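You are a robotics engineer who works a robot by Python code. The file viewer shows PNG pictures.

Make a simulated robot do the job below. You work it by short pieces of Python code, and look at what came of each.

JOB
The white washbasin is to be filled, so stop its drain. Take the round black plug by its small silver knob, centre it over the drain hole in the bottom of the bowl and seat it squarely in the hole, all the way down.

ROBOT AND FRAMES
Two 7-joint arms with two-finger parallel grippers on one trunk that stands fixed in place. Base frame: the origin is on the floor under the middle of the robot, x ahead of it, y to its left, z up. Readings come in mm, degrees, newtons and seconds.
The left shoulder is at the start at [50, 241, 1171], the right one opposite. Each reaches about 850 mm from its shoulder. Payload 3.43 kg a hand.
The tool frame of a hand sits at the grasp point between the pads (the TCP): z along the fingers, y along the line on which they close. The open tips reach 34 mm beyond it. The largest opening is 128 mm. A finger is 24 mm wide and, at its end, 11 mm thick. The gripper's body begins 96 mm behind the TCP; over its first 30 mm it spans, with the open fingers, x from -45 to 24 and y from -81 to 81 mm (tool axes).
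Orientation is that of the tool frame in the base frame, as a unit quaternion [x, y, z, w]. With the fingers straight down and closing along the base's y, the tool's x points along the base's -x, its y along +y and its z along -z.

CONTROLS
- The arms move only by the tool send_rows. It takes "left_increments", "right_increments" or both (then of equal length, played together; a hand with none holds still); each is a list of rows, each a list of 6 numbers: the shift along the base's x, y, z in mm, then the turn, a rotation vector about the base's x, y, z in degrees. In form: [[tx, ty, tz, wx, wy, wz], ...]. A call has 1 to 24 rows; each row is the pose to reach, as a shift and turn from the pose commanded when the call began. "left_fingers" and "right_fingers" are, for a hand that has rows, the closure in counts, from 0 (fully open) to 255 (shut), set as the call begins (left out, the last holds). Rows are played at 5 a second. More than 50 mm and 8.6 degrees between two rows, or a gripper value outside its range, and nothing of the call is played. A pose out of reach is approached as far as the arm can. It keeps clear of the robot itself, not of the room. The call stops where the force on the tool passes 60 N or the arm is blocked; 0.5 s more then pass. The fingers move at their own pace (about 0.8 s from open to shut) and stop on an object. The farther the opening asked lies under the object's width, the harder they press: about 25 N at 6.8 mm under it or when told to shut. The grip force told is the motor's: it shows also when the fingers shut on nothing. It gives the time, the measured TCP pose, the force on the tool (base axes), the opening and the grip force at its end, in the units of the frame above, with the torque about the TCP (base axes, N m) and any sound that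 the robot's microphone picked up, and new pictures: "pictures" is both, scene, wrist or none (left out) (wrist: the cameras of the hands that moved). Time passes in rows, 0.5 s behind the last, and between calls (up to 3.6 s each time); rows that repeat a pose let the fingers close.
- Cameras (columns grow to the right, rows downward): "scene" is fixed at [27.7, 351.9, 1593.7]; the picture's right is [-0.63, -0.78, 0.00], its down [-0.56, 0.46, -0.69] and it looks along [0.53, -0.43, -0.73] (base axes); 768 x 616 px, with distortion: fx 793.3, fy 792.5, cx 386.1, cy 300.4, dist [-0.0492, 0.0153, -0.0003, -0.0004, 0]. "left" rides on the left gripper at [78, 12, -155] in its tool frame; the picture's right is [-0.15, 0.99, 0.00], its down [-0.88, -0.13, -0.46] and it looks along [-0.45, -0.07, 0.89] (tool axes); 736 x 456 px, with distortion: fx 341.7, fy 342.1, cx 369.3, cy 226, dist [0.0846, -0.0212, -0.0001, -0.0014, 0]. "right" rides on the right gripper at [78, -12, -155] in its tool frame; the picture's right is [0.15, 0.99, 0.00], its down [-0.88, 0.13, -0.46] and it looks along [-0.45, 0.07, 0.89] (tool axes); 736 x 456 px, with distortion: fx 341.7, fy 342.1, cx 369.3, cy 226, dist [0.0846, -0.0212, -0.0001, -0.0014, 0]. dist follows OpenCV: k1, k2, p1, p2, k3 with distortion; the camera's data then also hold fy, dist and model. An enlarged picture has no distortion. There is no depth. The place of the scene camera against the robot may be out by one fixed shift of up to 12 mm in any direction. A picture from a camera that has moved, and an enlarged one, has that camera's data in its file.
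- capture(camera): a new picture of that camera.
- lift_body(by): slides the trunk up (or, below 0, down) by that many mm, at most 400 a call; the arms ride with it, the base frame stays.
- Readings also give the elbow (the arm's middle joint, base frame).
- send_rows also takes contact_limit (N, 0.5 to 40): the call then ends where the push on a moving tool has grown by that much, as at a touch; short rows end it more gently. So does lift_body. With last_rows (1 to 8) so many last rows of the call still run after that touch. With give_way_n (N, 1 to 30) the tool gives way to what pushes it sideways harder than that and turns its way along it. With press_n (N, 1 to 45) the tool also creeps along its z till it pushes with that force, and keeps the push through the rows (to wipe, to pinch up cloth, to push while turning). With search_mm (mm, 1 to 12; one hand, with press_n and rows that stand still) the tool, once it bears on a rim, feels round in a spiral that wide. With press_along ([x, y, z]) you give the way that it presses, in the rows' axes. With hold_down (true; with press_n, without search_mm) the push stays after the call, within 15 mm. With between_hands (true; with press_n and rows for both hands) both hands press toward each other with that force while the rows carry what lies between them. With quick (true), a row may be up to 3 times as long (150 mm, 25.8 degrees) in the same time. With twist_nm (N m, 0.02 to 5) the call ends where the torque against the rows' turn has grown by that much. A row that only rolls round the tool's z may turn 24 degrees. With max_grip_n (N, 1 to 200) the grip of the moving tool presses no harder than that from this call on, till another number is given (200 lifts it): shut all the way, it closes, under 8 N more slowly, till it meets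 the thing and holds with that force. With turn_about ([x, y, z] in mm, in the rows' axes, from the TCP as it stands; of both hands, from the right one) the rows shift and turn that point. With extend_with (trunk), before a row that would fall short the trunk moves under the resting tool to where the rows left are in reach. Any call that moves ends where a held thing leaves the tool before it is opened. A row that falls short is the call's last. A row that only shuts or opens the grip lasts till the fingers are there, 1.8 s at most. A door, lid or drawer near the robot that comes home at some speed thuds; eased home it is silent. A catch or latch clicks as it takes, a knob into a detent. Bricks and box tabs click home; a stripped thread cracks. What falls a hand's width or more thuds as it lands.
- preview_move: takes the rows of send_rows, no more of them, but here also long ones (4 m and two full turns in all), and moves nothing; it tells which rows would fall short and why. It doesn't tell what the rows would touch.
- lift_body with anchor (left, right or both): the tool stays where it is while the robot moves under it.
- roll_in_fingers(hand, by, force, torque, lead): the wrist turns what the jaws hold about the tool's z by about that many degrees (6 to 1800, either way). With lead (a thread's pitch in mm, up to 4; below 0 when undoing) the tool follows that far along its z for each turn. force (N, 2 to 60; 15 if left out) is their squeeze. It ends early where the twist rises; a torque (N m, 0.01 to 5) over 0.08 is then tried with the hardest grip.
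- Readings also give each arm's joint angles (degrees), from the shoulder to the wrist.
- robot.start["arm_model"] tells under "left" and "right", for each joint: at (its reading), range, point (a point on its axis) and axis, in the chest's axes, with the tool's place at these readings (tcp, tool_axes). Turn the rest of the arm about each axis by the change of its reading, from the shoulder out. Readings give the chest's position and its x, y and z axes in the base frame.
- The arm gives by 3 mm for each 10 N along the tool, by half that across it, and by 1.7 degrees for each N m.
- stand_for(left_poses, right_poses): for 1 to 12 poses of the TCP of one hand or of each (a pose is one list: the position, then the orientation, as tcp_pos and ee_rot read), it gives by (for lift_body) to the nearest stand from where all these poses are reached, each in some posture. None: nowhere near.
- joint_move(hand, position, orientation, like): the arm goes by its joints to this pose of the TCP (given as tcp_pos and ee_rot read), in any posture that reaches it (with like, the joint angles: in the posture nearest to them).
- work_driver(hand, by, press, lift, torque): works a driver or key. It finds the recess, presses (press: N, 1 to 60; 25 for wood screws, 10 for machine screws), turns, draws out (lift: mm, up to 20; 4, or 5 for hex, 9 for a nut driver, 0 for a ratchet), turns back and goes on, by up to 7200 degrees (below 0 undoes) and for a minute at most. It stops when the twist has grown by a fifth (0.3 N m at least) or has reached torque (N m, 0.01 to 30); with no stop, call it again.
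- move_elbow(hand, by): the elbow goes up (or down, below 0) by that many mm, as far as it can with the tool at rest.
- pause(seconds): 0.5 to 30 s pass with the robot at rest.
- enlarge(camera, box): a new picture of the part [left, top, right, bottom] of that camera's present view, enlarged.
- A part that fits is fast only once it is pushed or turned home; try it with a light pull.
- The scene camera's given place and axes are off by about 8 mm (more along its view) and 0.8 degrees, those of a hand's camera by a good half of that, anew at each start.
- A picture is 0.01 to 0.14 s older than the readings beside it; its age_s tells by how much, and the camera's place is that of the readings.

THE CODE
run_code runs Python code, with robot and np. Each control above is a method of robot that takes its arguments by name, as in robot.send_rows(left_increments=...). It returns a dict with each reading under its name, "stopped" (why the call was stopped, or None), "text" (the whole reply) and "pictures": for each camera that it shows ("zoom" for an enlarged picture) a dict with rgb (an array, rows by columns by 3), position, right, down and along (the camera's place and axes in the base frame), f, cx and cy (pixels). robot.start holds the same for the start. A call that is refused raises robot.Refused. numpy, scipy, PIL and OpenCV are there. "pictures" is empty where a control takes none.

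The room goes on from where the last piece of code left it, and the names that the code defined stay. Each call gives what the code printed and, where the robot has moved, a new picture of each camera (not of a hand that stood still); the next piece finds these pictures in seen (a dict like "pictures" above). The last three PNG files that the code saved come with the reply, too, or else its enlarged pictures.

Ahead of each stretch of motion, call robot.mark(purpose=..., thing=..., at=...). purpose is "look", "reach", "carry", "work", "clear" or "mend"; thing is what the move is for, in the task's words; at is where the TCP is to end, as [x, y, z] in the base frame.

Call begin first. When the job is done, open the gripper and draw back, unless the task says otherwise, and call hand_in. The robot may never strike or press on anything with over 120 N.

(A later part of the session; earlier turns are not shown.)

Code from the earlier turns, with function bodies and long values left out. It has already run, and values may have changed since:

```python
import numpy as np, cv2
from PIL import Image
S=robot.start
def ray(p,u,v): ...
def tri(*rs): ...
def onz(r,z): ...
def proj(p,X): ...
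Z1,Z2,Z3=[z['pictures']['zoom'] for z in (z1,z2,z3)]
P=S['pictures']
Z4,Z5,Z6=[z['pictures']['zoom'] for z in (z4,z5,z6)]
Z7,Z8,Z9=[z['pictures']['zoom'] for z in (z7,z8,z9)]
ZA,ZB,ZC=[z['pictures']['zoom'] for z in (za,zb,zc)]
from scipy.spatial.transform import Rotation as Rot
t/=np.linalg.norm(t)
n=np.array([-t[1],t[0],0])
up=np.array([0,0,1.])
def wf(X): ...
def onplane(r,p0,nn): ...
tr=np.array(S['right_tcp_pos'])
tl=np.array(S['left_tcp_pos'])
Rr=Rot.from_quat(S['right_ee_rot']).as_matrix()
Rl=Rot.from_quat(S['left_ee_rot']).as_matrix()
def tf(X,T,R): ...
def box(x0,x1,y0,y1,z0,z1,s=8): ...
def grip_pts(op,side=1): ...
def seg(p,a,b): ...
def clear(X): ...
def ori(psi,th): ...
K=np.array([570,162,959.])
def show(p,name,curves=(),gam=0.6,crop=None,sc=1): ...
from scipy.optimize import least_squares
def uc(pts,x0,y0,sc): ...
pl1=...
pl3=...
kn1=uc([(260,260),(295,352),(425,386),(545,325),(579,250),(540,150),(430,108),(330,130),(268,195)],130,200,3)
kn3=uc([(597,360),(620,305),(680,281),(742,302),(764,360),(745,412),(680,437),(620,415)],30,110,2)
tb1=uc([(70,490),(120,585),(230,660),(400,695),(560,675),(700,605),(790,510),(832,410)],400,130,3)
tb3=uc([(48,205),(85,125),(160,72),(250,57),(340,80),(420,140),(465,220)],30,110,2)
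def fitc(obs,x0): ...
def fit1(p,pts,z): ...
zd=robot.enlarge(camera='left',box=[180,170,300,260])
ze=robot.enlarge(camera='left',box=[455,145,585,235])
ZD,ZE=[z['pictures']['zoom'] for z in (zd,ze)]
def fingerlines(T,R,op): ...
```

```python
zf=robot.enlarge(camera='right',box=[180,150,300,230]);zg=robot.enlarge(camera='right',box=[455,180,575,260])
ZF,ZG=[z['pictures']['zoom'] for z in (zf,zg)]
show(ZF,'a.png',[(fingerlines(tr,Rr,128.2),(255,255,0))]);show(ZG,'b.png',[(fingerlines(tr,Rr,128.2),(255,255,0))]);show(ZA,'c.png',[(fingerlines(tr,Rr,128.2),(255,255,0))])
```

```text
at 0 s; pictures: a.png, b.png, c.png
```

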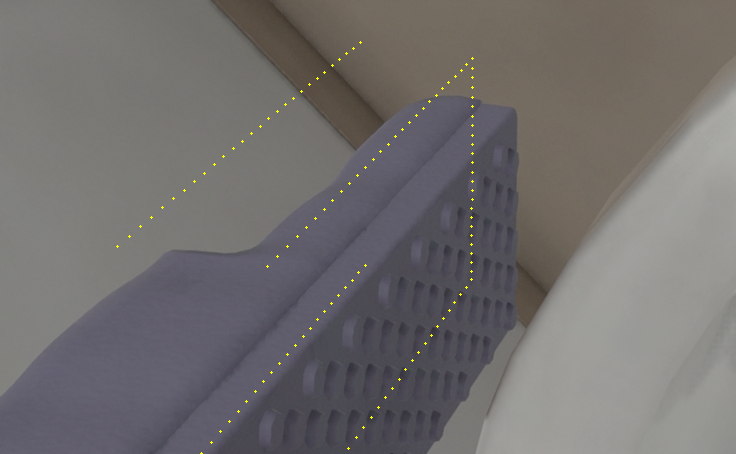

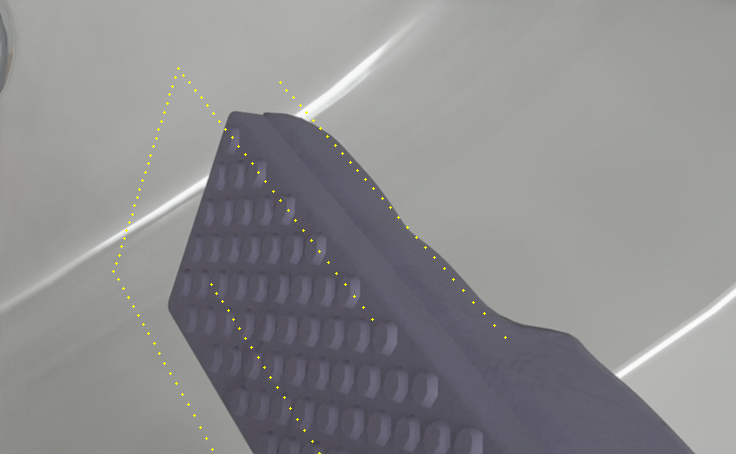

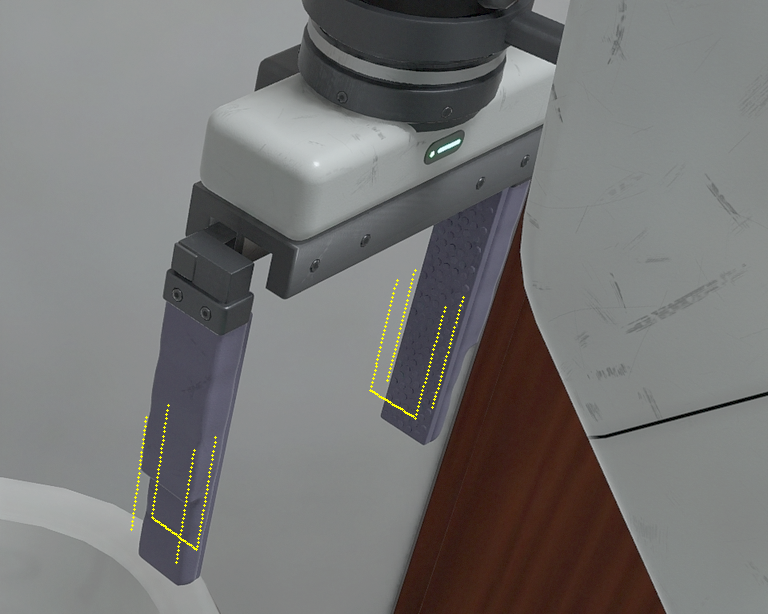

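```python
def corr(p,c):
    A=np.stack([p['right'],p['down'],p['along']],1)
    q=dict(p);q['position']=p['position']+A@c[:3]
    B=A@Rot.from_rotvec(np.radians(c[3:6])).as_matrix()
    q['right'],q['down'],q['along']=B.T
    return q
def ctr(p,pts,z): return tuple(proj(p,fit1(p,pts,z)[0])[0])
cams=['scene','left','right']
# tool-fixed observations: (cam,pic,T,R,kind,signs,pixel,sigma px)
TO=[]
for cam,p,T,R,L in[('left',ZD,tl,Rl,[((1,-1),(471,116)),((-1,-1),(524,287))]),('left',ZE,tl,Rl,[((1,1),(165,94)),((-1,1),(164,281))]),
  ('right',ZF,tr,Rr,[((1,-1),(516,109))]),('right',ZG,tr,Rr,[((1,1),(231,112)),((-1,1),(168,305))]),
  ('scene',Z1,tl,Rl,[((1,-1),uc([(472,478)],400,130,3)[0]),((-1,-1),uc([(190,165)],400,130,3)[0])]),('scene',ZB,tl,Rl,[((1,1),(198,583))]),
  ('scene',ZA,tr,Rr,[((1,1),(200,579)),((1,-1),(425,444)),((-1,-1),(381,418))])]:
    for s,px in L: TO.append((cam,p,T,R,'tip',s+(128.2,),px))
for cam,p,T,R,L in[('left',P['left'],tl,Rl,[(123,364),(230,350),(493,321),(613,311)]),('right',P['right'],tr,Rr,[(129,343),(261,354),(551,385),(669,401)]),
  ('scene',ZB,tl,Rl,[(500,97),(420,133),(210,228),(116,270)]),('scene',ZA,tr,Rr,[(525,161),(480,183),(365,240),(315,265)])]:
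    for i,px in enumerate(L): TO.append((cam,p,T,R,'scr',i,px))
WO={'plug':[('scene',Z1,ctr(Z1,pl1,941)),('left',Z3,ctr(Z3,pl3,941))],
 'knob':[('scene',Z1,ctr(Z1,kn1,961)),('left',Z3,ctr(Z3,kn3,961))],
 'tap':[('scene',Z1,ctr(Z1,tb1,935)),('left',Z3,ctr(Z3,tb3,935))],
 'cap':[('scene',Z2,(376,301)),('left',Z4,(358,237)),('right',Z5,(369,245))],
 'drain':[('scene',Z2,(377,312)),('left',Z4,(362,231)),('right',Z5,(368,239))],
 'mirror':[('scene',ZB,(193,374)),('left',P['left'],(433,279))],
 'ovf':[('scene',ZB,(648,437)),('right',Z8,(262,100))],
 'spout':[('scene',ZC,(684,406)),('right',Z8,(255,162))]}
loose={'mirror':4,'ovf':2,'spout':2}
def BA():
    names=list(WO)
    x0=np.concatenate([np.zeros(18),[12,0.3,34,24,52,28,-105]]+[tri(*[ray(p,*px) for c,p,px in WO[k]])[0] for k in names])
    def f(x,pr=False):
        C={c:x[6*i:6*i+6] for i,c in enumerate(cams)};g=x[18:25];r=[]
        for cam,p,T,R,k,s,px in TO:
            X=[s[0]*g[0],s[1]*(s[2]/2+g[1]),g[2]] if k=='tip' else [g[3],[-g[4],-g[5],g[5],g[4]][s],g[6]]
            e=(proj(corr(p,C[cam]),T+R@np.array(X))[0]-px)/p['f']/(0.0015 if k=='tip' or cam=='scene' else 0.003);r+=list(e)
            if pr: print(cam,k,s,e)
        for i,k in enumerate(names):
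            for cam,p,px in WO[k]:
                e=(proj(corr(p,C[cam]),x[25+3*i:28+3*i])[0]-px)/p['f']/0.001/loose.get(k,1);r+=list(e)
                if pr: print(k,cam,e)
        for c in cams:
            r+=list(C[c]/(np.array([8,8,10,.5,.5,.5]) if c=='scene' else np.array([2.5,2.5,3.5,.3,.3,.3])))
        r+=list((g[:3]-[12,0.3,34])/[.7,.5,.5])+[(g[3]-24)/1.5]
        return np.array(r)
    r=least_squares(f,x0);x=r.x
    cov=np.linalg.inv(r.jac.T@r.jac);sd=np.sqrt(np.diag(cov))
    return {c:x[6*i:6*i+6] for i,c in enumerate(cams)},x[18:25],{k:x[25+3*i:28+3*i] for i,k in enumerate(names)},{k:sd[25+3*i:28+3*i] for i,k in enumerate(names)},r,f
C,g,X,sd,r,f=BA()
np.set_printoptions(precision=2,suppress=True)
f(r.x,True);print(C,g,r.cost)
for k in X: print(k,X[k],wf(X[k]),sd[k])
```

```text
left tip (1, -1, 128.2) [0.9  0.34]
left tip (-1, -1, 128.2) [0.46 0.15]
left tip (1, 1, 128.2) [-0.28  0.24]
left tip (-1, 1, 128.2) [-0.03 -0.55]
right tip (1, -1, 128.2) [-0.76 -0.42]
right tip (1, 1, 128.2) [ 0.55 -0.59]
right tip (-1, 1, 128.2) [0.11 0.43]
scene tip (1, -1, 128.2) [-0.32 -0.09]
scene tip (-1, -1, 128.2) [0.29 0.28]
scene tip (1, 1, 128.2) [ 0.34 -0.02]
scene tip (1, 1, 128.2) [ 0.15 -1.17]
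scene tip (1, -1, 128.2) [-0.12  0.3 ]
scene tip (-1, -1, 128.2) [-0.05 -0.55]
left scr 0 [-0.32  0.14]
left scr 1 [-0.4   0.25]
left scr 2 [-0.05  0.12]
left scr 3 [ 0.07 -0.45]
right scr 0 [-0.04  0.09]
right scr 1 [ 0.41 -0.41]
right scr 2 [-0.02  0.48]
right scr 3 [-0.39 -0.05]
scene scr 0 [-0.17 -0.01]
scene scr 1 [-0.02 -0.  ]
scene scr 2 [-0.08  0.04]
scene scr 3 [0.11 0.16]
scene scr 0 [-0.18  0.06]
scene scr 1 [0.04 0.07]
scene scr 2 [0.01 0.11]
scene scr 3 [-0.06  0.07]
plug scene [-0.02  0.01]
plug left [-0.01  0.  ]
knob scene [-0.13  0.06]
knob left [-0.08  0.  ]
tap scene [ 0.22 -0.22]
tap left [ 0.16 -0.06]
cap scene [0.02 0.33]
cap left [-0.12 -0.1 ]
cap right [-0.03  0.29]
drain scene [0.06 0.31]
drain left [-0.1  0. ]
drain right [0.   0.18]
mirror scene [-0.31 -0.19]
mirror left [-0.09 -0.11]
ovf scene [0.06 0.09]
ovf right [-0.    0.06]
spout scene [-0.04 -0.06]
spout right [ 0.   -0.04]
{'scene': array([-2.02, -7.39,  6.6 ,  0.05,  0.15, -1.14]), 'left': array([-1.97,  2.34, -6.66, -0.06,  0.28, -0.31]), 'right': array([-4.07, -4.68,  0.53, -0.06, -0.26,  0.29])} [  11.66    0.6    34.08   23.93   53.28   29.27 -103.98] 14.914467261633002
plug [579.55 156.97 935.89] [ -3.26 -10.29 935.89] [5.11 2.03 7.56]
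knob [578.83 157.21 955.88] [ -2.91  -9.62 955.88] [5.4  2.14 7.68]
tap [570.45 101.96 930.21] [ 41.9  -43.01 930.21] [4.47 2.64 6.9 ]
cap [464.57  -4.01 794.73] [191.69 -43.92 794.73] [1.26 0.65 1.83]
drain [463.96  -3.9  791.57] [192.04 -43.41 791.57] [1.27 0.66 1.84]
mirror [ 462.83  282.55 1156.45] [  -8.55  161.07 1156.45] [6.2  1.11 7.99]
ovf [542.98  74.95 884.57] [ 80.42 -42.91 884.57] [2.12 1.26 2.96]
spout [ 486.23   18.62 1012.63] [ 160.38  -43.06 1012.63] [1.56 0.99 2.13]
at 0 s; pictures: none, as the robot has not moved
```

```python
O=np.array([579.2,157.1,0.])
cs=lambda p:corr(p,C['scene']);cl=lambda p:corr(p,C['left']);cr=lambda p:corr(p,C['right'])
print(wf(np.array([onz(ray(cs(Z1),*p),930) for p in uc([(260,0),(0,672)],130,200,3)+[(292,0),(55,612)]]+[onz(ray(cl(Z3),*p),930) for p in uc([(980,240),(735,520)],30,110,2)]+[onz(ray(cs(P['scene']),122,515),930)])))
print('floor edge',wf(onz(ray(cl(P['left']),455,0),0)),wf(onz(ray(cl(P['left']),385,98),0)))
for nm,p in [('lever tip',(535,128)),('lever mid',(268,132)),('tap top back',(75,175)),('spout tip',(683,405)),('spout root',(290,335)),('aerator',(620,480))]:
    print(nm,wf(onplane(ray(cs(ZC),*p),X['tap'],t)))
def edges(x0,x1,y0,y1,z0,z1):
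    L=[]
    for u in np.linspace(0,1,25):
        for a in(0,1):
            for b in(0,1):
                L+=[[x0+u*(x1-x0),(y0,y1)[a],(z0,z1)[b]],[(x0,x1)[a],y0+u*(y1-y0),(z0,z1)[b]],[(x0,x1)[a],(y0,y1)[b],z0+u*(z1-z0)]]
    return np.array(L)
def circ(c,r,N=60):
    a=np.linspace(0,2*np.pi,N,endpoint=False);return np.array(c)+np.stack([r*np.cos(a),r*np.sin(a),0*a],1)
M=np.vstack([edges(-24,24,-66,66,-145,-96),circ([0,0,-146],40),circ([0,0,-181],42)])
M2=np.vstack([edges(-45,-24,-20,20,-140,-110)]);M3=edges(62,98,-3,27,-182,-148)
show(cs(ZA),'a.png',[(M@Rr.T+tr,(255,255,0)),(M2@Rr.T+tr,(255,0,0))])
show(cs(Z9),'b.png',[(M@Rl.T+tl,(255,255,0)),(M3@Rl.T+tl,(255,0,0)),(np.vstack([circ(X['tap']+[0,0,h],22.3) for h in(10,150)]),(0,255,0))])
```

```text
[[-26.65 -40.54 930.  ]
 [-26.42  18.38 930.  ]
 [-27.21 -97.99 930.  ]
 [-26.58  63.97 930.  ]
 [-26.99  21.37 930.  ]
 [-26.82 -33.26 930.  ]
 [-21.   193.98 930.  ]]
floor edge [-33.91 522.66   0.  ] [-35.27 160.53   0.  ]
lever tip [ 131.06  -33.06 1097.4 ]
lever mid [  69.56  -33.06 1088.69]
tap top back [  22.14  -33.06 1069.66]
spout tip [ 163.29  -33.06 1012.82]
spout root [  68.15  -33.06 1023.65]
aerator [147.21 -33.06 983.77]
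at 0 s; pictures: a.png, b.png
```

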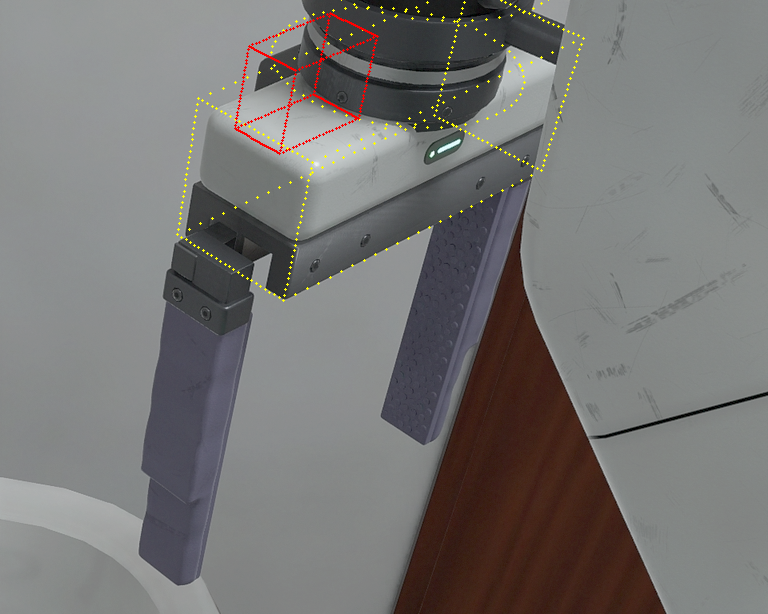

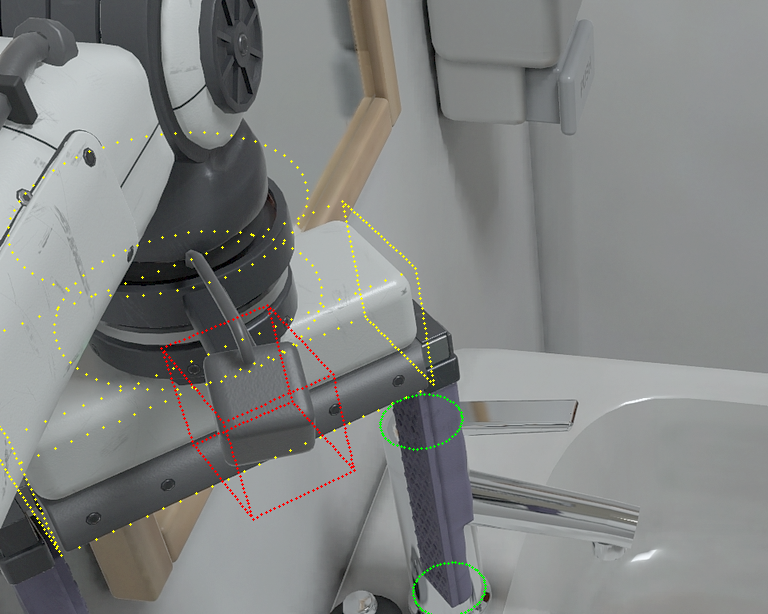

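```python
def grip_pts(op,side=1):
    h=op/2
    f=np.vstack([box(-11,11,s*h,s*(h+11),0,33,3) for s in(1,-1)]+[box(-12,12,s*h,s*(h+16),-96,0,3) for s in(1,-1)])
    b=np.vstack([box(-24,24,-64,64,-140,-96,6),box(-46,-24,-22,22,-140,-105,6)])
    c=np.vstack([circ([0,0,z],r,24) for z,r in[(-140,35),(-160,35),(-181,36),(-200,38),(-215,48),(-236,52),(-260,48),(-275,35)]])
    cam=box(62,95,12*side-12,12*side+12,-178,-148)
    return dict(f=f,b=b,c=c,cam=cam)
def clear(X):
    p=wf(X)
    wall=p[:,0]+27
    mir=np.hypot(np.maximum(p[:,0]+4,0),np.maximum(1148-p[:,2],0))
    rr=np.hypot(p[:,0]-45,p[:,1]+33)-22.4
    tap=np.where(p[:,2]<1085,rr,np.hypot(np.maximum(rr,0),np.maximum(p[:,2]-1085,0)))
    lev=seg(p,(45,-33,1082),(128,-33,1095))-11
    sp=seg(p,(45,-33,1027),(158,-33,1013))-14
    return dict(wall=wall.min(),mir=mir.min(),tap=tap.min(),lev=lev.min(),sp=sp.min())
K=np.array([579.0,157.1,956.])
g_=grip_pts(28);bb=np.vstack([g_['b'],g_['c'],g_['cam']])
for th in(25,30,35,40,45):
    for psi in(25,30,35,40,45,50):
        R=ori(psi,th);T=K-R@np.array([-2,0,28])
        cf=clear(g_['f']@R.T+T);cb=clear(bb@R.T+T)
        print(th,psi,'fing',{k:round(float(v),1) for k,v in cf.items() if k in('wall','tap')},'body',{k:int(v) for k,v in cb.items()})
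```

```text
25 25 fing {'wall': 7.3, 'tap': -3.4} body {'wall': 29, 'mir': 31, 'tap': -15, 'lev': -10, 'sp': 23}
25 30 fing {'wall': 5.7, 'tap': -1.3} body {'wall': 23, 'mir': 29, 'tap': -12, 'lev': -10, 'sp': 25}
25 35 fing {'wall': 4.4, 'tap': 0.5} body {'wall': 17, 'mir': 27, 'tap': -7, 'lev': -8, 'sp': 30}
25 40 fing {'wall': 3.2, 'tap': 1.8} body {'wall': 10, 'mir': 25, 'tap': -2, 'lev': -3, 'sp': 34}
25 45 fing {'wall': 2.2, 'tap': 2.8} body {'wall': 4, 'mir': 23, 'tap': 1, 'lev': 1, 'sp': 38}
25 50 fing {'wall': 1.4, 'tap': 3.3} body {'wall': -1, 'mir': 22, 'tap': 6, 'lev': 7, 'sp': 41}
30 25 fing {'wall': 7.2, 'tap': -3.4} body {'wall': 39, 'mir': 43, 'tap': -5, 'lev': -10, 'sp': 18}
30 30 fing {'wall': 5.7, 'tap': -1.3} body {'wall': 32, 'mir': 41, 'tap': -1, 'lev': -8, 'sp': 22}
30 35 fing {'wall': 4.4, 'tap': 0.5} body {'wall': 25, 'mir': 38, 'tap': 2, 'lev': -1, 'sp': 28}
30 40 fing {'wall': 3.2, 'tap': 1.8} body {'wall': 18, 'mir': 35, 'tap': 7, 'lev': 4, 'sp': 33}
30 45 fing {'wall': 2.2, 'tap': 2.8} body {'wall': 12, 'mir': 32, 'tap': 12, 'lev': 10, 'sp': 38}
30 50 fing {'wall': 1.4, 'tap': 3.3} body {'wall': 5, 'mir': 29, 'tap': 17, 'lev': 16, 'sp': 42}
35 25 fing {'wall': 7.3, 'tap': -3.4} body {'wall': 48, 'mir': 57, 'tap': 4, 'lev': -7, 'sp': 13}
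35 30 fing {'wall': 5.8, 'tap': -1.3} body {'wall': 41, 'mir': 53, 'tap': 8, 'lev': 0, 'sp': 19}
35 35 fing {'wall': 4.4, 'tap': 0.5} body {'wall': 33, 'mir': 50, 'tap': 12, 'lev': 6, 'sp': 26}
35 40 fing {'wall': 3.2, 'tap': 1.8} body {'wall': 26, 'mir': 46, 'tap': 17, 'lev': 13, 'sp': 33}
35 45 fing {'wall': 2.2, 'tap': 2.8} body {'wall': 19, 'mir': 42, 'tap': 22, 'lev': 19, 'sp': 38}
35 50 fing {'wall': 1.4, 'tap': 3.6} body {'wall': 12, 'mir': 39, 'tap': 27, 'lev': 26, 'sp': 43}
40 25 fing {'wall': 7.4, 'tap': -3.4} body {'wall': 57, 'mir': 70, 'tap': 13, 'lev': 0, 'sp': 9}
40 30 fing {'wall': 5.9, 'tap': -1.3} body {'wall': 49, 'mir': 67, 'tap': 18, 'lev': 7, 'sp': 17}
40 35 fing {'wall': 4.5, 'tap': 0.5} body {'wall': 41, 'mir': 63, 'tap': 22, 'lev': 14, 'sp': 25}
40 40 fing {'wall': 3.3, 'tap': 1.8} body {'wall': 34, 'mir': 58, 'tap': 27, 'lev': 22, 'sp': 32}
40 45 fing {'wall': 2.3, 'tap': 2.8} body {'wall': 26, 'mir': 54, 'tap': 32, 'lev': 29, 'sp': 39}
40 50 fing {'wall': 1.5, 'tap': 4.2} body {'wall': 18, 'mir': 49, 'tap': 36, 'lev': 35, 'sp': 45}
45 25 fing {'wall': 7.6, 'tap': -3.4} body {'wall': 65, 'mir': 83, 'tap': 22, 'lev': 7, 'sp': 7}
45 30 fing {'wall': 6.1, 'tap': -1.2} body {'wall': 57, 'mir': 79, 'tap': 27, 'lev': 16, 'sp': 16}
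45 35 fing {'wall': 4.7, 'tap': 0.5} body {'wall': 49, 'mir': 75, 'tap': 31, 'lev': 24, 'sp': 25}
45 40 fing {'wall': 3.5, 'tap': 1.8} body {'wall': 41, 'mir': 70, 'tap': 36, 'lev': 31, 'sp': 33}
45 45 fing {'wall': 2.5, 'tap': 3.1} body {'wall': 32, 'mir': 65, 'tap': 41, 'lev': 38, 'sp': 40}
45 50 fing {'wall': 1.6, 'tap': 4.9} body {'wall': 24, 'mir': 60, 'tap': 45, 'lev': 45, 'sp': 46}
at 0 s; pictures: none, as the robot has not moved
```

```python
AM=S['arm_model']['left'];q0=np.array(AM['at']);lim=np.array(AM['range']);chest=np.array(S['chest position'])
def fk(q,ch=None):
    ch=chest if ch is None else ch
    R=np.eye(3);p=np.zeros(3);pts=[]
    for i in range(7):
        a=np.array(AM['axis'][i]);c=np.array(AM['point'][i]);pts.append(R@c+p+ch)
        Ri=Rot.from_rotvec(a/np.linalg.norm(a)*np.radians(q[i]-q0[i])).as_matrix()
        p=R@(c-Ri@c)+p;R=R@Ri
    return R@np.array(AM['tcp'])+p+ch,R@np.array(AM['tool_axes']).T,np.array(pts)
def err(q,T,R):
    p,Rm,_=fk(q);return np.concatenate([p-T,300*Rot.from_matrix(Rm@R.T).as_rotvec()])
def ik(q,T,R):
    q=q.copy()
    for _ in range(20):
        e=err(q,T,R)
        if np.linalg.norm(e)<1e-2:break
        J=np.stack([(err(q+np.eye(7)[i]*1e-3,T,R)-e)/1e-3 for i in range(7)],1)
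        q-=np.linalg.pinv(J)@e
    return q
def null(q):
    T,R,_=fk(q);J=np.stack([err(q+np.eye(7)[i]*1e-3,T,R)/1e-3 for i in range(7)],1);v=np.linalg.svd(J)[2][-1]
    return v
def track(q,T,R,N=15):
    T0,R0,_=fk(q);rv=Rot.from_matrix(R@R0.T).as_rotvec()
    for u in np.linspace(0,1,N+1)[1:]:
        q=ik(q,T0+u*(T-T0),Rot.from_rotvec(u*rv).as_matrix()@R0)
    return q
np.set_printoptions(precision=0,suppress=True)
kt=np.array([-2,0,28.])
Rg=ori(45,35);Tg=K-Rg@kt
D=X['drain'];Rd=ori(72,35);Td=D+[0,0,20]-Rd@kt
qg=track(q0,Tg,Rg);qd=track(qg,Td,Rd)
print('start',wf(fk(q0)[2][3]))
for nm,q,T,R in(('grasp',qg,Tg,Rg),('drain',qd,Td,Rd)):
    print(nm,T,q,'elbow',fk(q)[2][3],wf(fk(q)[2][3]),'wrist',wf(fk(q)[2][5]))
    for sg in(1,-1):
        qq=q.copy();v=null(qq)*sg
        for k in range(30):
            w_=null(qq);v=w_*np.sign(w_@v);qq=ik(qq+3*v,T,R)
            if k%5==4: print('   ',qq,wf(fk(qq)[2][3]),((qq>lim[:,0])&(qq<lim[:,1])).all())
for p in [(265,430),(262,460),(290,510),(340,530),(420,538),(470,525),(500,490),(515,440),(520,360)]:
    Y=wf(onz(ray(cs(P['scene']),*p),930))-wf(D);print(p,Y,np.hypot(*Y[:2]).round(),np.degrees(np.arctan2(Y[1],Y[0])).round())
def rowto(T0,R0,T,R): return [float(v) for v in np.concatenate([T-T0,np.degrees(Rot.from_matrix(R@R0.T).as_rotvec())])]
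print(robot.preview_move(left_increments=[rowto(tl,Rl,Tg-60*Rg[:,2],Rg),rowto(tl,Rl,Tg,Rg),rowto(tl,Rl,Tg+[-60,0,40],Rg),rowto(tl,Rl,Td+[0,0,50],Rd),rowto(tl,Rl,Td,Rd)])['text'])
```

```text
start [  83.  484. 1367.]
grasp [561. 157. 978.] [-53. 152.  44. 110.  73. -47.  88.] elbow [ 285.  373. 1326.] [  57.  361. 1326.] wrist [ 108.  108. 1171.]
    [-48. 158.  36. 110.  76. -39.  91.] [  82.  345. 1355.] False
    [-43. 165.  28. 110.  79. -31.  94.] [ 113.  325. 1379.] False
    [-39. 173.  21. 110.  82. -22.  97.] [ 147.  303. 1397.] False
    [-37. 182.  14. 110.  85. -13. 101.] [ 184.  279. 1407.] False
    [-35. 191.   8. 110.  88.  -4. 105.] [ 223.  254. 1408.] False
    [-35. 194.   6. 110.  80.  -0. 114.] [ 236.  246. 1406.] False
    [-60. 147.  53. 110.  70. -54.  84.] [  38.  373. 1294.] False
    [-67. 143.  62. 110.  66. -61.  81.] [  24.  382. 1262.] False
    [-75. 141.  72. 110.  63. -68.  78.] [  15.  388. 1229.] False
    [-83. 139.  82. 110.  60. -73.  75.] [  10.  391. 1196.] False
    [-92. 139.  92. 110.  56. -79.  71.] [   9.  392. 1164.] False
    [-100.  140.  102.  110.   53.  -84.   67.] [  12.  390. 1132.] False
drain [448.   4. 833.] [-77. 168.  47. 116.  37. -48. 107.] elbow [ 352.  289. 1228.] [  69.  253. 1228.] wrist [ 242.  112. 1027.]
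    [-71. 174.  41. 116.  35. -44. 116.] [  93.  234. 1257.] False
    [-66. 180.  35. 116.  33. -39. 126.] [ 121.  217. 1281.] False
    [-62. 187.  31. 116.  28. -35. 137.] [ 151.  202. 1299.] False
    [-59. 193.  27. 116.  23. -32. 148.] [ 181.  189. 1311.] False
    [-56. 198.  23. 116.  17. -30. 160.] [ 210.  179. 1318.] False
    [-54. 203.  21. 116.  10. -29. 172.] [ 238.  171. 1322.] False
    [-83. 163.  54. 116.  37. -54.  98.] [  51.  273. 1194.] False
    [-91. 159.  62. 116.  37. -59.  90.] [  40.  291. 1158.] False
    [-99. 156.  70. 116.  36. -64.  82.] [  36.  309. 1121.] False
    [-107.  153.   79.  116.   34.  -68.   75.] [  38.  325. 1084.] False
    [-115.  153.   88.  116.   32.  -72.   68.] [  47.  339. 1048.] False
    [-124.  153.   97.  116.   29.  -76.   61.] [  61.  352. 1014.] False
(265, 430) [-107.  118.  138.] 159.0 132.0
(262, 460) [-102.  153.  138.] 183.0 124.0
(290, 510) [-64. 202. 138.] 212.0 108.0
(340, 530) [-15. 215. 138.] 216.0 94.0
(420, 538) [ 57. 214. 138.] 221.0 75.0
(470, 525) [102. 195. 138.] 220.0 63.0
(500, 490) [128. 156. 138.] 201.0 51.0
(515, 440) [141.  97. 138.] 172.0 35.0
(520, 360) [146.  -6. 138.] 146.0 -3.0
left hand would fall short: row 4, 5 (row 4: joint 1, 2 at its end (1 is at the shoulder); short by 125.0 mm and 16.0 degrees; another posture of the arm reaches the last pose; with extend_with the robot looks for a place from which the rows are in reach)
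at 0 s; pictures: scene
```

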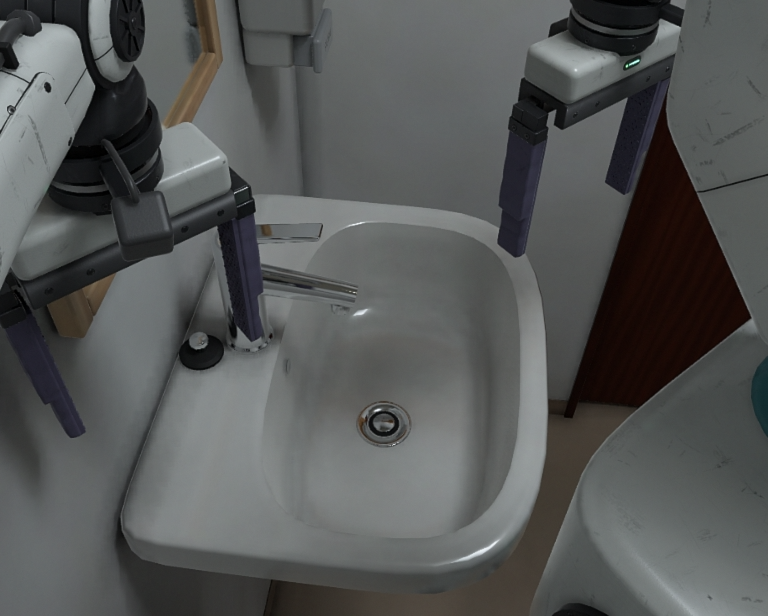

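```python
def setarm(h):
    global AM,q0,lim
    AM=S['arm_model'][h];q0=np.array(AM['at']);lim=np.array(AM['range'])
setarm('left')
for d in([-70,70,0],[-80,50,40],[-100,40,40],[-60,40,80]):
    q=track(q0,tl+d,Rl);print(d,q,wf(fk(q)[2][3]),proj(P['scene'],tl+d+[0,-70,-34]))
setarm('right')
qg=track(q0,Tg,Rg);qd=track(qg,Td,Rd)
print('start',wf(fk(q0)[2][3]))
for nm,q,T,R in(('grasp',qg,Tg,Rg),('drain',qd,Td,Rd)):
    print(nm,T,q,'elbow',fk(q)[2][3],wf(fk(q)[2][3]),'wrist',wf(fk(q)[2][5]))
    for sg in(1,-1):
        qq=q.copy();v=null(qq)*sg
        for k in range(20):
            w_=null(qq);v=w_*np.sign(w_@v);qq=ik(qq+3*v,T,R)
            if k%5==4: print('   ',qq,wf(fk(qq)[2][3]),((qq>lim[:,0])&(qq<lim[:,1])).all())
print(robot.preview_move(right_increments=[rowto(tr,Rr,Tg-60*Rg[:,2],Rg),rowto(tr,Rr,Tg,Rg),rowto(tr,Rr,Tg+[-60,0,40],Rg),rowto(tr,Rr,Td+[0,0,50],Rd),rowto(tr,Rr,Td,Rd)],left_increments=[[-80,70,60,0,0,0]]*5)['text'])
```

```text
[-70, 70, 0] [ -20.  119.   54.  110.  128. -107.   44.] [  85.  572. 1320.] [[218. 430.]]
[-80, 50, 40] [ -18.  124.   57.  106.  133. -109.   46.] [  95.  560. 1345.] [[244. 388.]]
[-100, 40, 40] [ -16.  123.   58.  109.  136. -109.   49.] [  99.  567. 1345.] [[274. 400.]]
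[-60, 40, 80] [ -19.  131.   58.   95.  135. -112.   43.] [ 103.  532. 1372.] [[232. 321.]]
start [ 585. -189. 1292.]
grasp [561. 157. 978.] [  98.  -18. -101.   60. -112.   76.  -96.] elbow [ 337. -127. 1207.] [ 372.  -32. 1207.] wrist [ 108.  108. 1171.]
    [  92.  -17.  -93.   60. -121.   81.  -99.] [ 372.  -36. 1181.] True
    [  86.  -18.  -85.   60. -130.   86. -102.] [ 372.  -36. 1154.] True
    [  81.  -18.  -77.   60. -140.   90. -106.] [ 372.  -30. 1128.] True
    [  75.  -20.  -69.   60. -150.   93. -111.] [ 372.  -19. 1104.] True
    [ 104.  -20. -109.   60. -102.   70.  -95.] [ 372.  -22. 1232.] True
    [ 109.  -22. -117.   60.  -93.   65.  -94.] [ 373.   -7. 1255.] True
    [ 115.  -25. -125.   60.  -83.   59.  -94.] [ 374.   11. 1274.] False
    [ 119.  -28. -133.   60.  -73.   54.  -96.] [ 374.   32. 1289.] False
drain [448.   4. 833.] [  88.   -3. -115.   96. -122.   89.  -46.] elbow [ 359. -205. 1152.] [ 412. -103. 1152.] wrist [ 242.  112. 1027.]
    [  95.   -7. -122.   96. -115.   82.  -42.] [ 400.  -87. 1187.] True
    [ 102.  -12. -128.   96. -108.   74.  -39.] [ 390.  -64. 1220.] True
    [ 108.  -17. -134.   96. -101.   66.  -37.] [ 382.  -35. 1249.] True
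    [ 114.  -23. -140.   96.  -95.   57.  -35.] [ 376.   -0. 1272.] False
    [  81.   -1. -108.   96. -129.   96.  -51.] [ 424. -111. 1115.] True
    [  74.    1. -101.   96. -136.  101.  -56.] [ 436. -112. 1079.] True
    [  66.    2.  -94.   96. -144.  106.  -62.] [ 449. -106. 1045.] True
    [  59.    2.  -87.   96. -153.  110.  -68.] [ 460.  -95. 1013.] True
every row is in reach
at 0 s; pictures: scene
```

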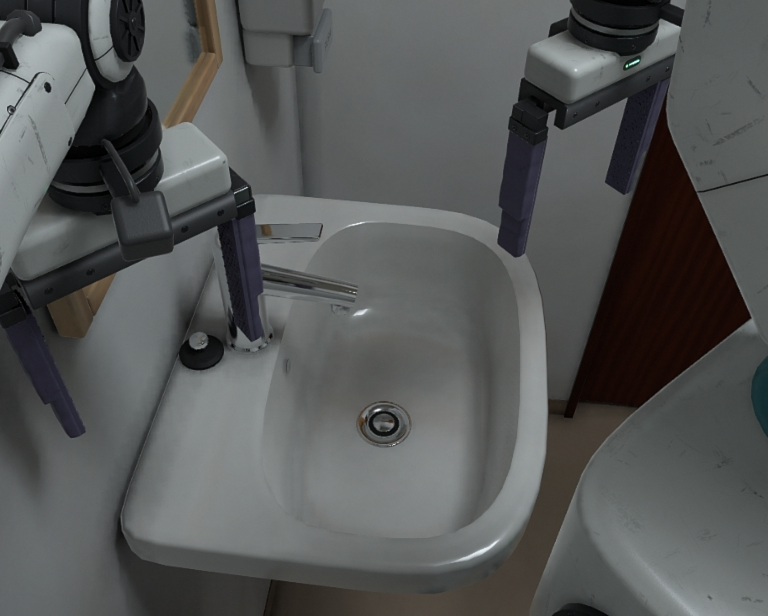

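```python
def ease(N):
    u=np.linspace(0,1,N+1)[1:];return u*u*(3-2*u)
def bez(Ps,u):
    Ps=[np.array(p,float) for p in Ps]
    while len(Ps)>1: Ps=[(1-u)*a+u*b for a,b in zip(Ps,Ps[1:])]
    return Ps[0]
def slerp(R0,R1,u): return Rot.from_rotvec(u*Rot.from_matrix(R1@R0.T).as_rotvec()).as_matrix()@R0
Tpre=Tg+np.array([-52,5,48])
gR=grip_pts(40,-1);allp=np.vstack(list(gR.values()))
path=[(bez([tr,[400,110,1130],Tpre],u),slerp(Rr,Rg,u)) for u in ease(15)]
dl=np.array([-90,75,10.])
lrows=[[*map(float,dl*u),0,0,0] for u in list(ease(8))+[1]*7]
rrows=[rowto(tr,Rr,*p) for p in path]
from scipy.spatial import cKDTree
gL=np.vstack(list(grip_pts(128,1).values()))
setarm('right');q=q0.copy()
for (T,R),lr in zip(path,lrows):
    q=ik(q,T,R);Y=allp@R.T+T
    print(T,{k:int(v) for k,v in clear(Y).items()},'left',int(cKDTree(gL@Rl.T+tl+lr[:3]).query(Y)[0].min()),q)
print(np.linalg.norm(np.diff(np.array(rrows)[:,:3],axis=0),axis=1).max())
print(robot.preview_move(right_increments=rrows,left_increments=lrows)['text'])
```

```text
[ 355. -112. 1172.] {'wall': 314, 'mir': 291, 'tap': 257, 'lev': 185, 'sp': 190} left 220 [115.  31. -74. 104. -60. 110. -98.]
[ 358.  -96. 1169.] {'wall': 302, 'mir': 279, 'tap': 243, 'lev': 171, 'sp': 178} left 212 [115.  28. -75. 104. -62. 109. -97.]
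[ 364.  -72. 1163.] {'wall': 283, 'mir': 260, 'tap': 223, 'lev': 152, 'sp': 161} left 201 [115.  25. -76. 103. -64. 107. -95.]
[ 372.  -43. 1156.] {'wall': 260, 'mir': 237, 'tap': 198, 'lev': 129, 'sp': 142} left 185 [116.  20. -77. 101. -68. 105. -94.]
[ 382.  -11. 1147.] {'wall': 234, 'mir': 211, 'tap': 171, 'lev': 106, 'sp': 124} left 167 [116.  15. -79.  99. -71. 102. -92.]
[ 394.   21. 1135.] {'wall': 207, 'mir': 184, 'tap': 145, 'lev': 89, 'sp': 108} left 147 [115.   9. -81.  96. -76. 100. -91.]
[ 408.   52. 1122.] {'wall': 179, 'mir': 156, 'tap': 121, 'lev': 73, 'sp': 87} left 126 [115.   4. -83.  92. -80.  97. -91.]
[ 424.   80. 1107.] {'wall': 153, 'mir': 130, 'tap': 103, 'lev': 57, 'sp': 70} left 104 [114.  -1. -86.  89. -85.  94. -90.]
[ 440.  104. 1092.] {'wall': 125, 'mir': 105, 'tap': 86, 'lev': 52, 'sp': 60} left 85 [114.  -5. -89.  85. -89.  92. -90.]
[ 457.  123. 1076.] {'wall': 98, 'mir': 83, 'tap': 66, 'lev': 52, 'sp': 50} left 72 [112.  -9. -91.  81. -93.  89. -90.]
[ 473.  138. 1060.] {'wall': 75, 'mir': 65, 'tap': 49, 'lev': 55, 'sp': 42} left 59 [111. -12. -94.  78. -97.  86. -90.]
[ 487.  149. 1047.] {'wall': 57, 'mir': 50, 'tap': 36, 'lev': 57, 'sp': 37} left 50 [ 110.  -14.  -96.   75. -100.   84.  -90.]
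[ 499.  157. 1036.] {'wall': 43, 'mir': 43, 'tap': 27, 'lev': 59, 'sp': 35} left 45 [ 109.  -16.  -98.   73. -102.   82.  -89.]
[ 507.  161. 1028.] {'wall': 34, 'mir': 40, 'tap': 23, 'lev': 60, 'sp': 34} left 43 [ 108.  -17. -100.   71. -104.   81.  -89.]
[ 509.  162. 1026.] {'wall': 31, 'mir': 40, 'tap': 21, 'lev': 59, 'sp': 34} left 42 [ 108.  -17. -100.   71. -104.   80.  -89.]
36.395951085640284
every row is in reach
at 0 s; pictures: scene
```

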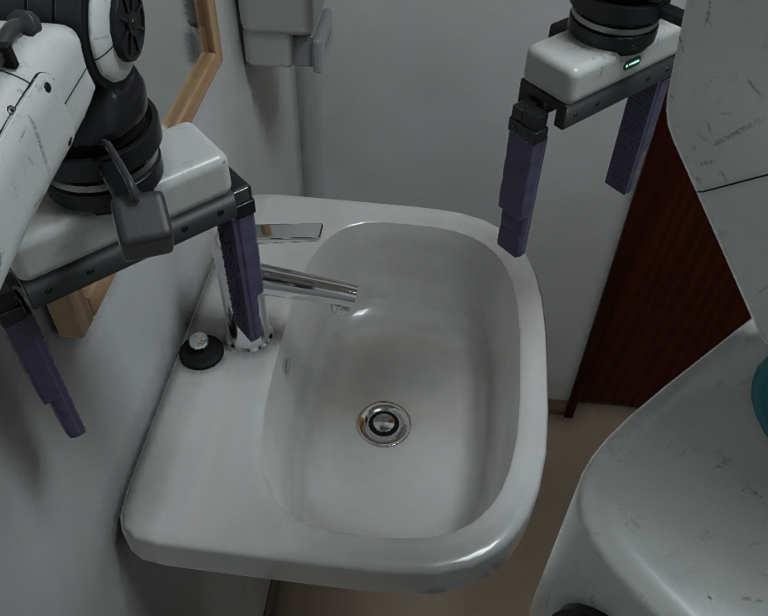

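```python
dl=np.array([-130,60,-5.])
lrows=[[*map(float,dl*u),0,0,0] for u in list(ease(10))+[1]*5]
setarm('left');ql=track(q0,tl+dl,Rl);print(ql,wf(fk(ql)[2][3]));setarm('right')
mn=min(cKDTree(gL@Rl.T+tl+lr[:3]).query(allp@R.T+T)[0].min() for (T,R),lr in zip(path,lrows));print(mn)
pv=robot.preview_move(right_increments=rrows,left_increments=lrows)['text'];print(pv)
if 'every row is in reach' in pv and mn>45:
    robot.mark(purpose='reach',thing='round black plug',at=[float(v) for v in Tpre])
    r1=robot.send_rows(right_increments=rrows,left_increments=lrows,right_fingers=199)
    print(r1['text'])
```

```text
[ -13.  113.   55.  121.  133. -110.   52.] [  92.  601. 1299.]
57.349445666004684
every row is in reach
time: 3.5
left_tcp_pos: [272.4, 309.2, 1177.8]
left_ee_rot: [-0.001, 1.0, 0.0, 0.0]
left_wrist_force: [-0.7, 0.2, 0.9]
left_moment: [0.04, 0.01, 0.01]
left_width: 128.2
left_grasp_force: 0.0
left_joint angles: [-11.3, 113.1, 53.6, 121.0, 132.9, -108.9, 51.9]
left_elbow: [86.6, 516.6, 1300.9]
right_tcp_pos: [509.1, 161.7, 1025.0]
right_ee_rot: [0.002, 0.953, -0.001, 0.303]
right_wrist_force: [-0.7, -0.3, -0.5]
right_moment: [-0.01, -0.05, 0.01]
right_width: 28.4
right_grasp_force: 0.0
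right_joint angles: [107.4, -17.0, -100.1, 71.0, -104.8, 80.4, -89.2]
right_elbow: [328.8, -132.7, 1251.7]
left joints allow a turn about the tool's z of: [230.0, -150.0]
right joints allow a turn about the tool's z of: [250.0, 0.0]
trunk travel left (down, up): [-342.0, 59.0]
chest position: [0.8, -0.6, 1170.6]
chest axes: [[1.0, 0.0, 0.0], [0.0, 1.0, -0.0001], [0.0, 0.0001, 1.0]]
at 4 s; pictures: scene, right, left
```

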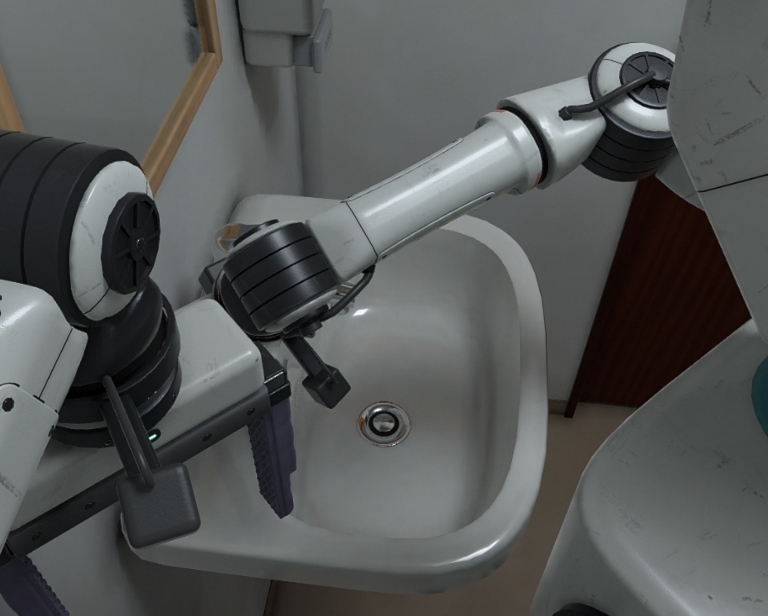

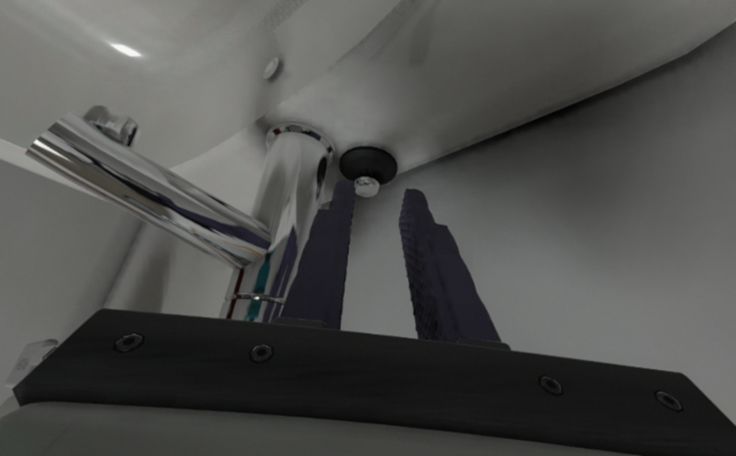

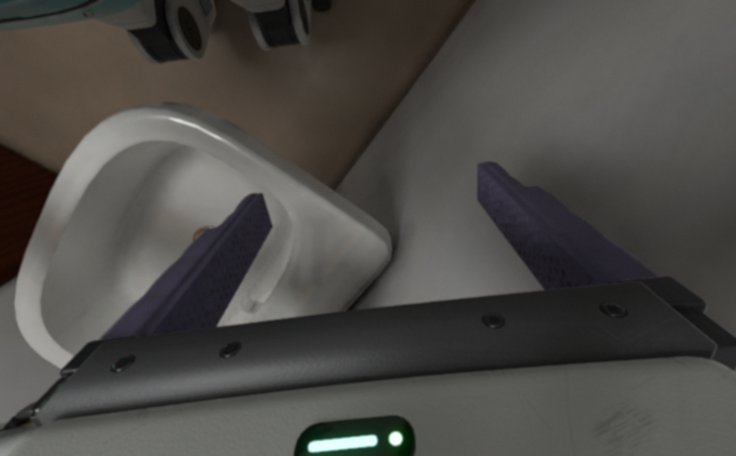

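```python
np.set_printoptions(precision=2,suppress=True)
P1=seen['right'];PS1=seen['scene']
ZH=robot.enlarge(camera='right',box=[315,135,440,215])['pictures']['zoom']
ZI=robot.enlarge(camera='right',box=[230,45,410,175])['pictures']['zoom']
T1=np.array(r1['right_tcp_pos']);R1=Rot.from_quat(r1['right_ee_rot']).as_matrix()
show(cr(ZH),'a.png',[(fingerlines(T1,R1,28.4),(255,255,0)),(circ(X['knob'],10.5),(255,0,0)),(circ(X['plug'],24),(0,255,0))],gam=0.5,sc=1.5)
show(cr(ZI),'b.png',[(circ(X['tap'],25.8),(255,0,0)),([X['ovf']],(0,255,0))],gam=0.5,sc=1.5)
```

```text
at 4 s; pictures: a.png, b.png
```

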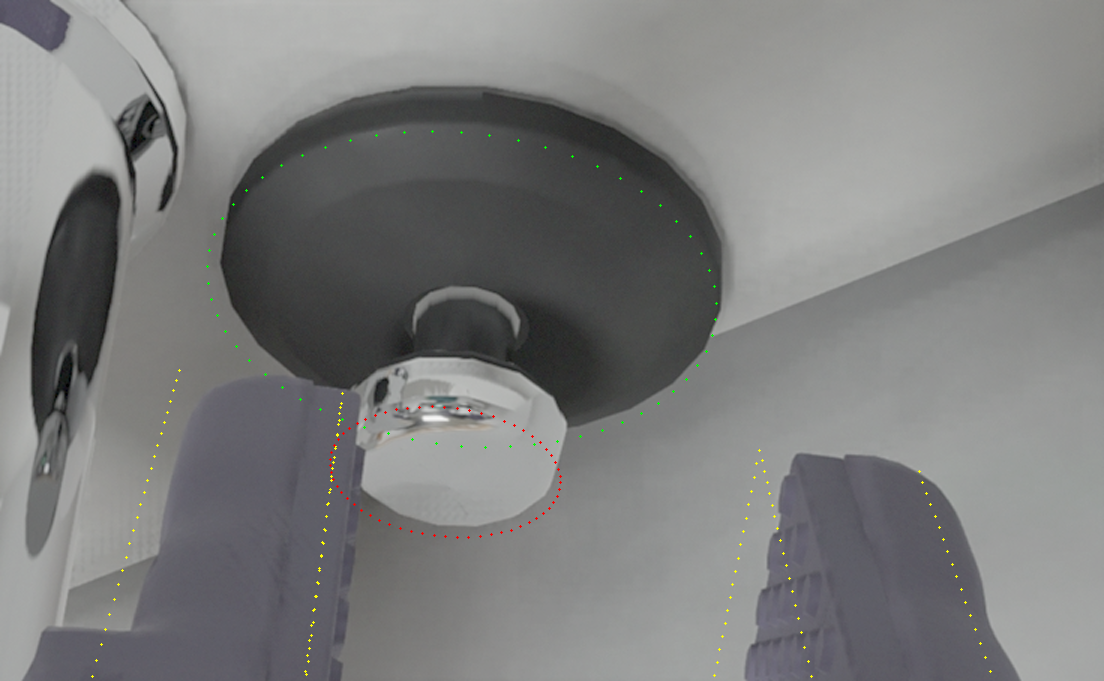

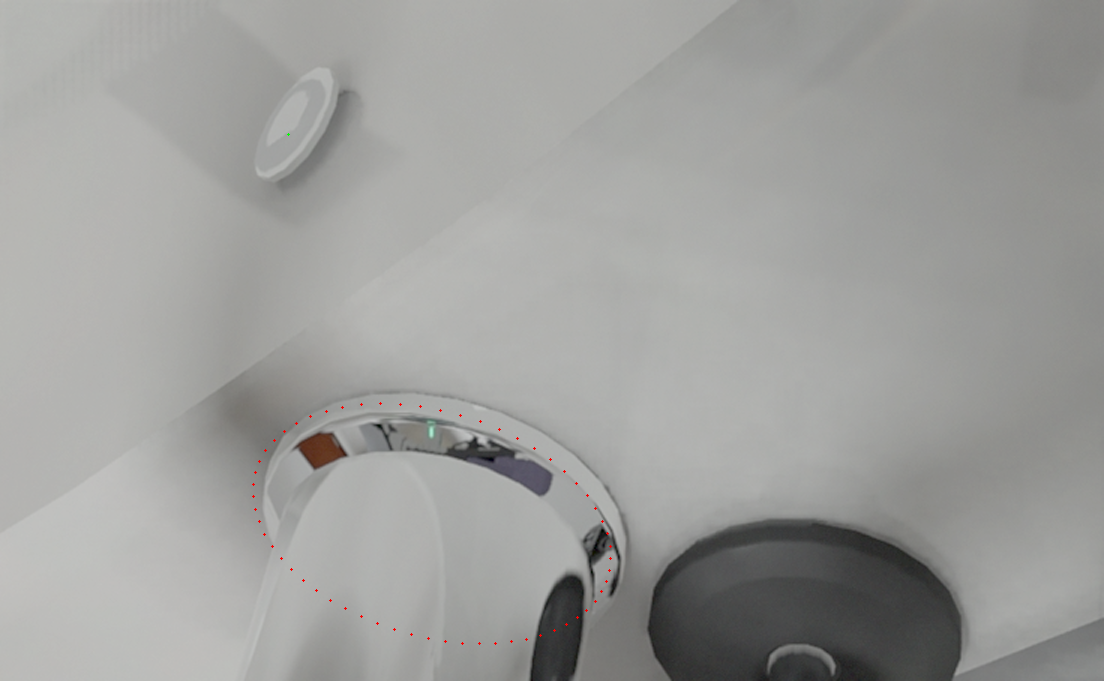

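```python
u15=lambda pts:uc(pts,0,0,1.5)
plH=u15([(221,262),(232,200),(290,128),(380,94),(480,86),(590,120),(680,182),(721,250),(715,335),(675,390),(610,420),(300,380),(235,310)])
tbI=u15([(264,480),(285,430),(330,402),(400,392),(480,406),(550,440),(605,488),(627,535)])
e=cv2.fitEllipse(np.array(plH,np.float32));print(e,ctr(cr(ZH),plH,935))
WO['plug'].append(('right',ZH,ctr(cr(ZH),plH,935)))
WO['knob'].append(('right',ZH,u15([(462,442)])[0]))
WO['tap'].append(('right',ZI,ctr(cr(ZI),tbI,930)))
WO['ovf'].append(('right',ZI,u15([(295,122)])[0]))
loose['plug']=2;loose['tap']=2
TO.append(('right',ZH,T1,R1,'tip',(1,-1,28.4),u15([(359,391)])[0]));TO.append(('right',ZH,T1,R1,'tip',(1,1,28.4),u15([(796,455)])[0]))
# camera pose in the tool frame, as reported
for p,T,R in((P['right'],tr,Rr),(ZH,T1,R1)): print(tf(p['position'],T,R),p['along']@R,p['right']@R)
C,g,X,sd,r,f=BA()
f(r.x,True);print(C,g,r.cost)
for k in X: print(k,X[k],wf(X[k]),sd[k])
print(fit1(cr(ZI),tbI,X['tap'][2]),fit1(cs(Z1),tb1,X['tap'][2]),fit1(cl(Z3),tb3,X['tap'][2]))
print(wf(np.array([onz(ray(cr(ZH),*p),X['tap'][2]) for p in u15([(715,336),(1103,183),(70,588)])])))
```

```text
((314.9201354980469, 176.27500915527344), (233.7680206298828, 338.77667236328125), 98.61216735839844) (np.float64(315.5162655368132), np.float64(183.38737790336938))
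[  76.39  -11.24 -155.57] [-0.45  0.07  0.89] [0.15 0.99 0.  ]
[  76.06   -9.33 -155.1 ] [-0.45  0.07  0.89] [0.15 0.99 0.  ]
left tip (1, -1, 128.2) [ 0.51 -0.19]
left tip (-1, -1, 128.2) [-0.05  0.05]
left tip (1, 1, 128.2) [-0.87  0.41]
left tip (-1, 1, 128.2) [-0.67 -0.07]
right tip (1, -1, 128.2) [ 1.86 -0.94]
right tip (1, 1, 128.2) [ 2.72 -0.69]
right tip (-1, 1, 128.2) [2.16 0.72]
scene tip (1, -1, 128.2) [-0.22 -0.24]
scene tip (-1, -1, 128.2) [ 0.36 -0.02]
scene tip (1, 1, 128.2) [ 0.58 -0.28]
scene tip (1, 1, 128.2) [ 0.2  -1.13]
scene tip (1, -1, 128.2) [0.03 0.32]
scene tip (-1, -1, 128.2) [ 0.07 -0.67]
left scr 0 [-0.34  0.03]
left scr 1 [-0.1   0.17]
left scr 2 [0.35 0.24]
left scr 3 [ 0.36 -0.24]
right scr 0 [ 0.9  -0.75]
right scr 1 [ 0.61 -0.88]
right scr 2 [-0.09  0.92]
right scr 3 [0.08 0.83]
scene scr 0 [-0.11 -0.08]
scene scr 1 [-0.01 -0.04]
scene scr 2 [-0.16  0.05]
scene scr 3 [-0.03  0.2 ]
scene scr 0 [-0.07  0.09]
scene scr 1 [0.08 0.14]
scene scr 2 [-0.11  0.25]
scene scr 3 [-0.26  0.25]
right tip (1, -1, 28.4) [-3.81  0.66]
right tip (1, 1, 28.4) [-4.59 -0.31]
plug scene [-0.1  0.1]
plug left [ 0.07 -0.1 ]
plug right [-0.1   0.05]
knob scene [-0.55  0.7 ]
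knob left [ 0.78 -0.75]
knob right [-0.81  0.42]
tap scene [-0.1  -0.25]
tap left [ 0.18 -0.18]
tap right [-0.1   0.01]
cap scene [0.19 0.19]
cap left [-0.01  0.19]
cap right [ 0.07 -0.02]
drain scene [0.23 0.18]
drain left [0.01 0.3 ]
drain right [ 0.1  -0.13]
mirror scene [-0.34 -0.22]
mirror left [-0.1  -0.13]
ovf scene [ 0.36 -0.14]
ovf right [-0.04 -0.15]
ovf right [0.12 0.08]
spout scene [-0.08 -0.13]
spout right [ 0.   -0.07]
{'scene': array([-2.42, -9.83,  6.33, -0.2 ,  0.18, -1.27]), 'left': array([-2.13,  3.01, -6.44,  0.16,  0.37, -0.4 ]), 'right': array([-3.92, -4.1 ,  0.63,  0.12, -0.48,  0.21])} [  11.71    0.6    34.38   23.33   53.4    29.33 -103.77] 46.97596637192818
plug [581.06 156.94 931.4 ] [ -1.21  -1.42 931.4 ] [2.22 0.52 1.93]
knob [580.48 157.41 951.06] [ -1.12  -0.68 951.06] [1.42 0.3  1.02]
tap [570.07 102.65 928.74] [ 44.78 -32.3  928.74] [2.52 0.86 2.31]
cap [464.98  -5.26 790.  ] [195.37 -35.14 790.  ] [1.15 0.63 1.56]
drain [464.36  -5.15 786.8 ] [195.73 -34.63 786.8 ] [1.16 0.64 1.57]
mirror [ 463.11  282.85 1155.6 ] [  -5.86  171.05 1155.6 ] [6.18 1.12 8.02]
ovf [543.5   73.99 881.05] [ 83.82 -34.   881.05] [1.4  0.66 1.74]
spout [ 487.01   18.09 1010.1 ] [ 163.3   -34.03 1010.1 ] [1.54 0.99 2.06]
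(array([570.15, 102.73, 928.74]), np.float64(26.413641364881318), np.float64(0.1074240590978559)) (array([569.65, 102.88, 928.74]), np.float64(25.777442193499926), np.float64(0.07297802891008898)) (array([570.28, 102.4 , 928.74]), np.float64(26.149960380820964), np.float64(0.18402244721307426))
[[-24.04  10.7  928.74]
 [-23.67  53.23 928.74]
 [-24.47 -80.8  928.74]]
at 4 s; pictures: none, as the robot has not moved
```

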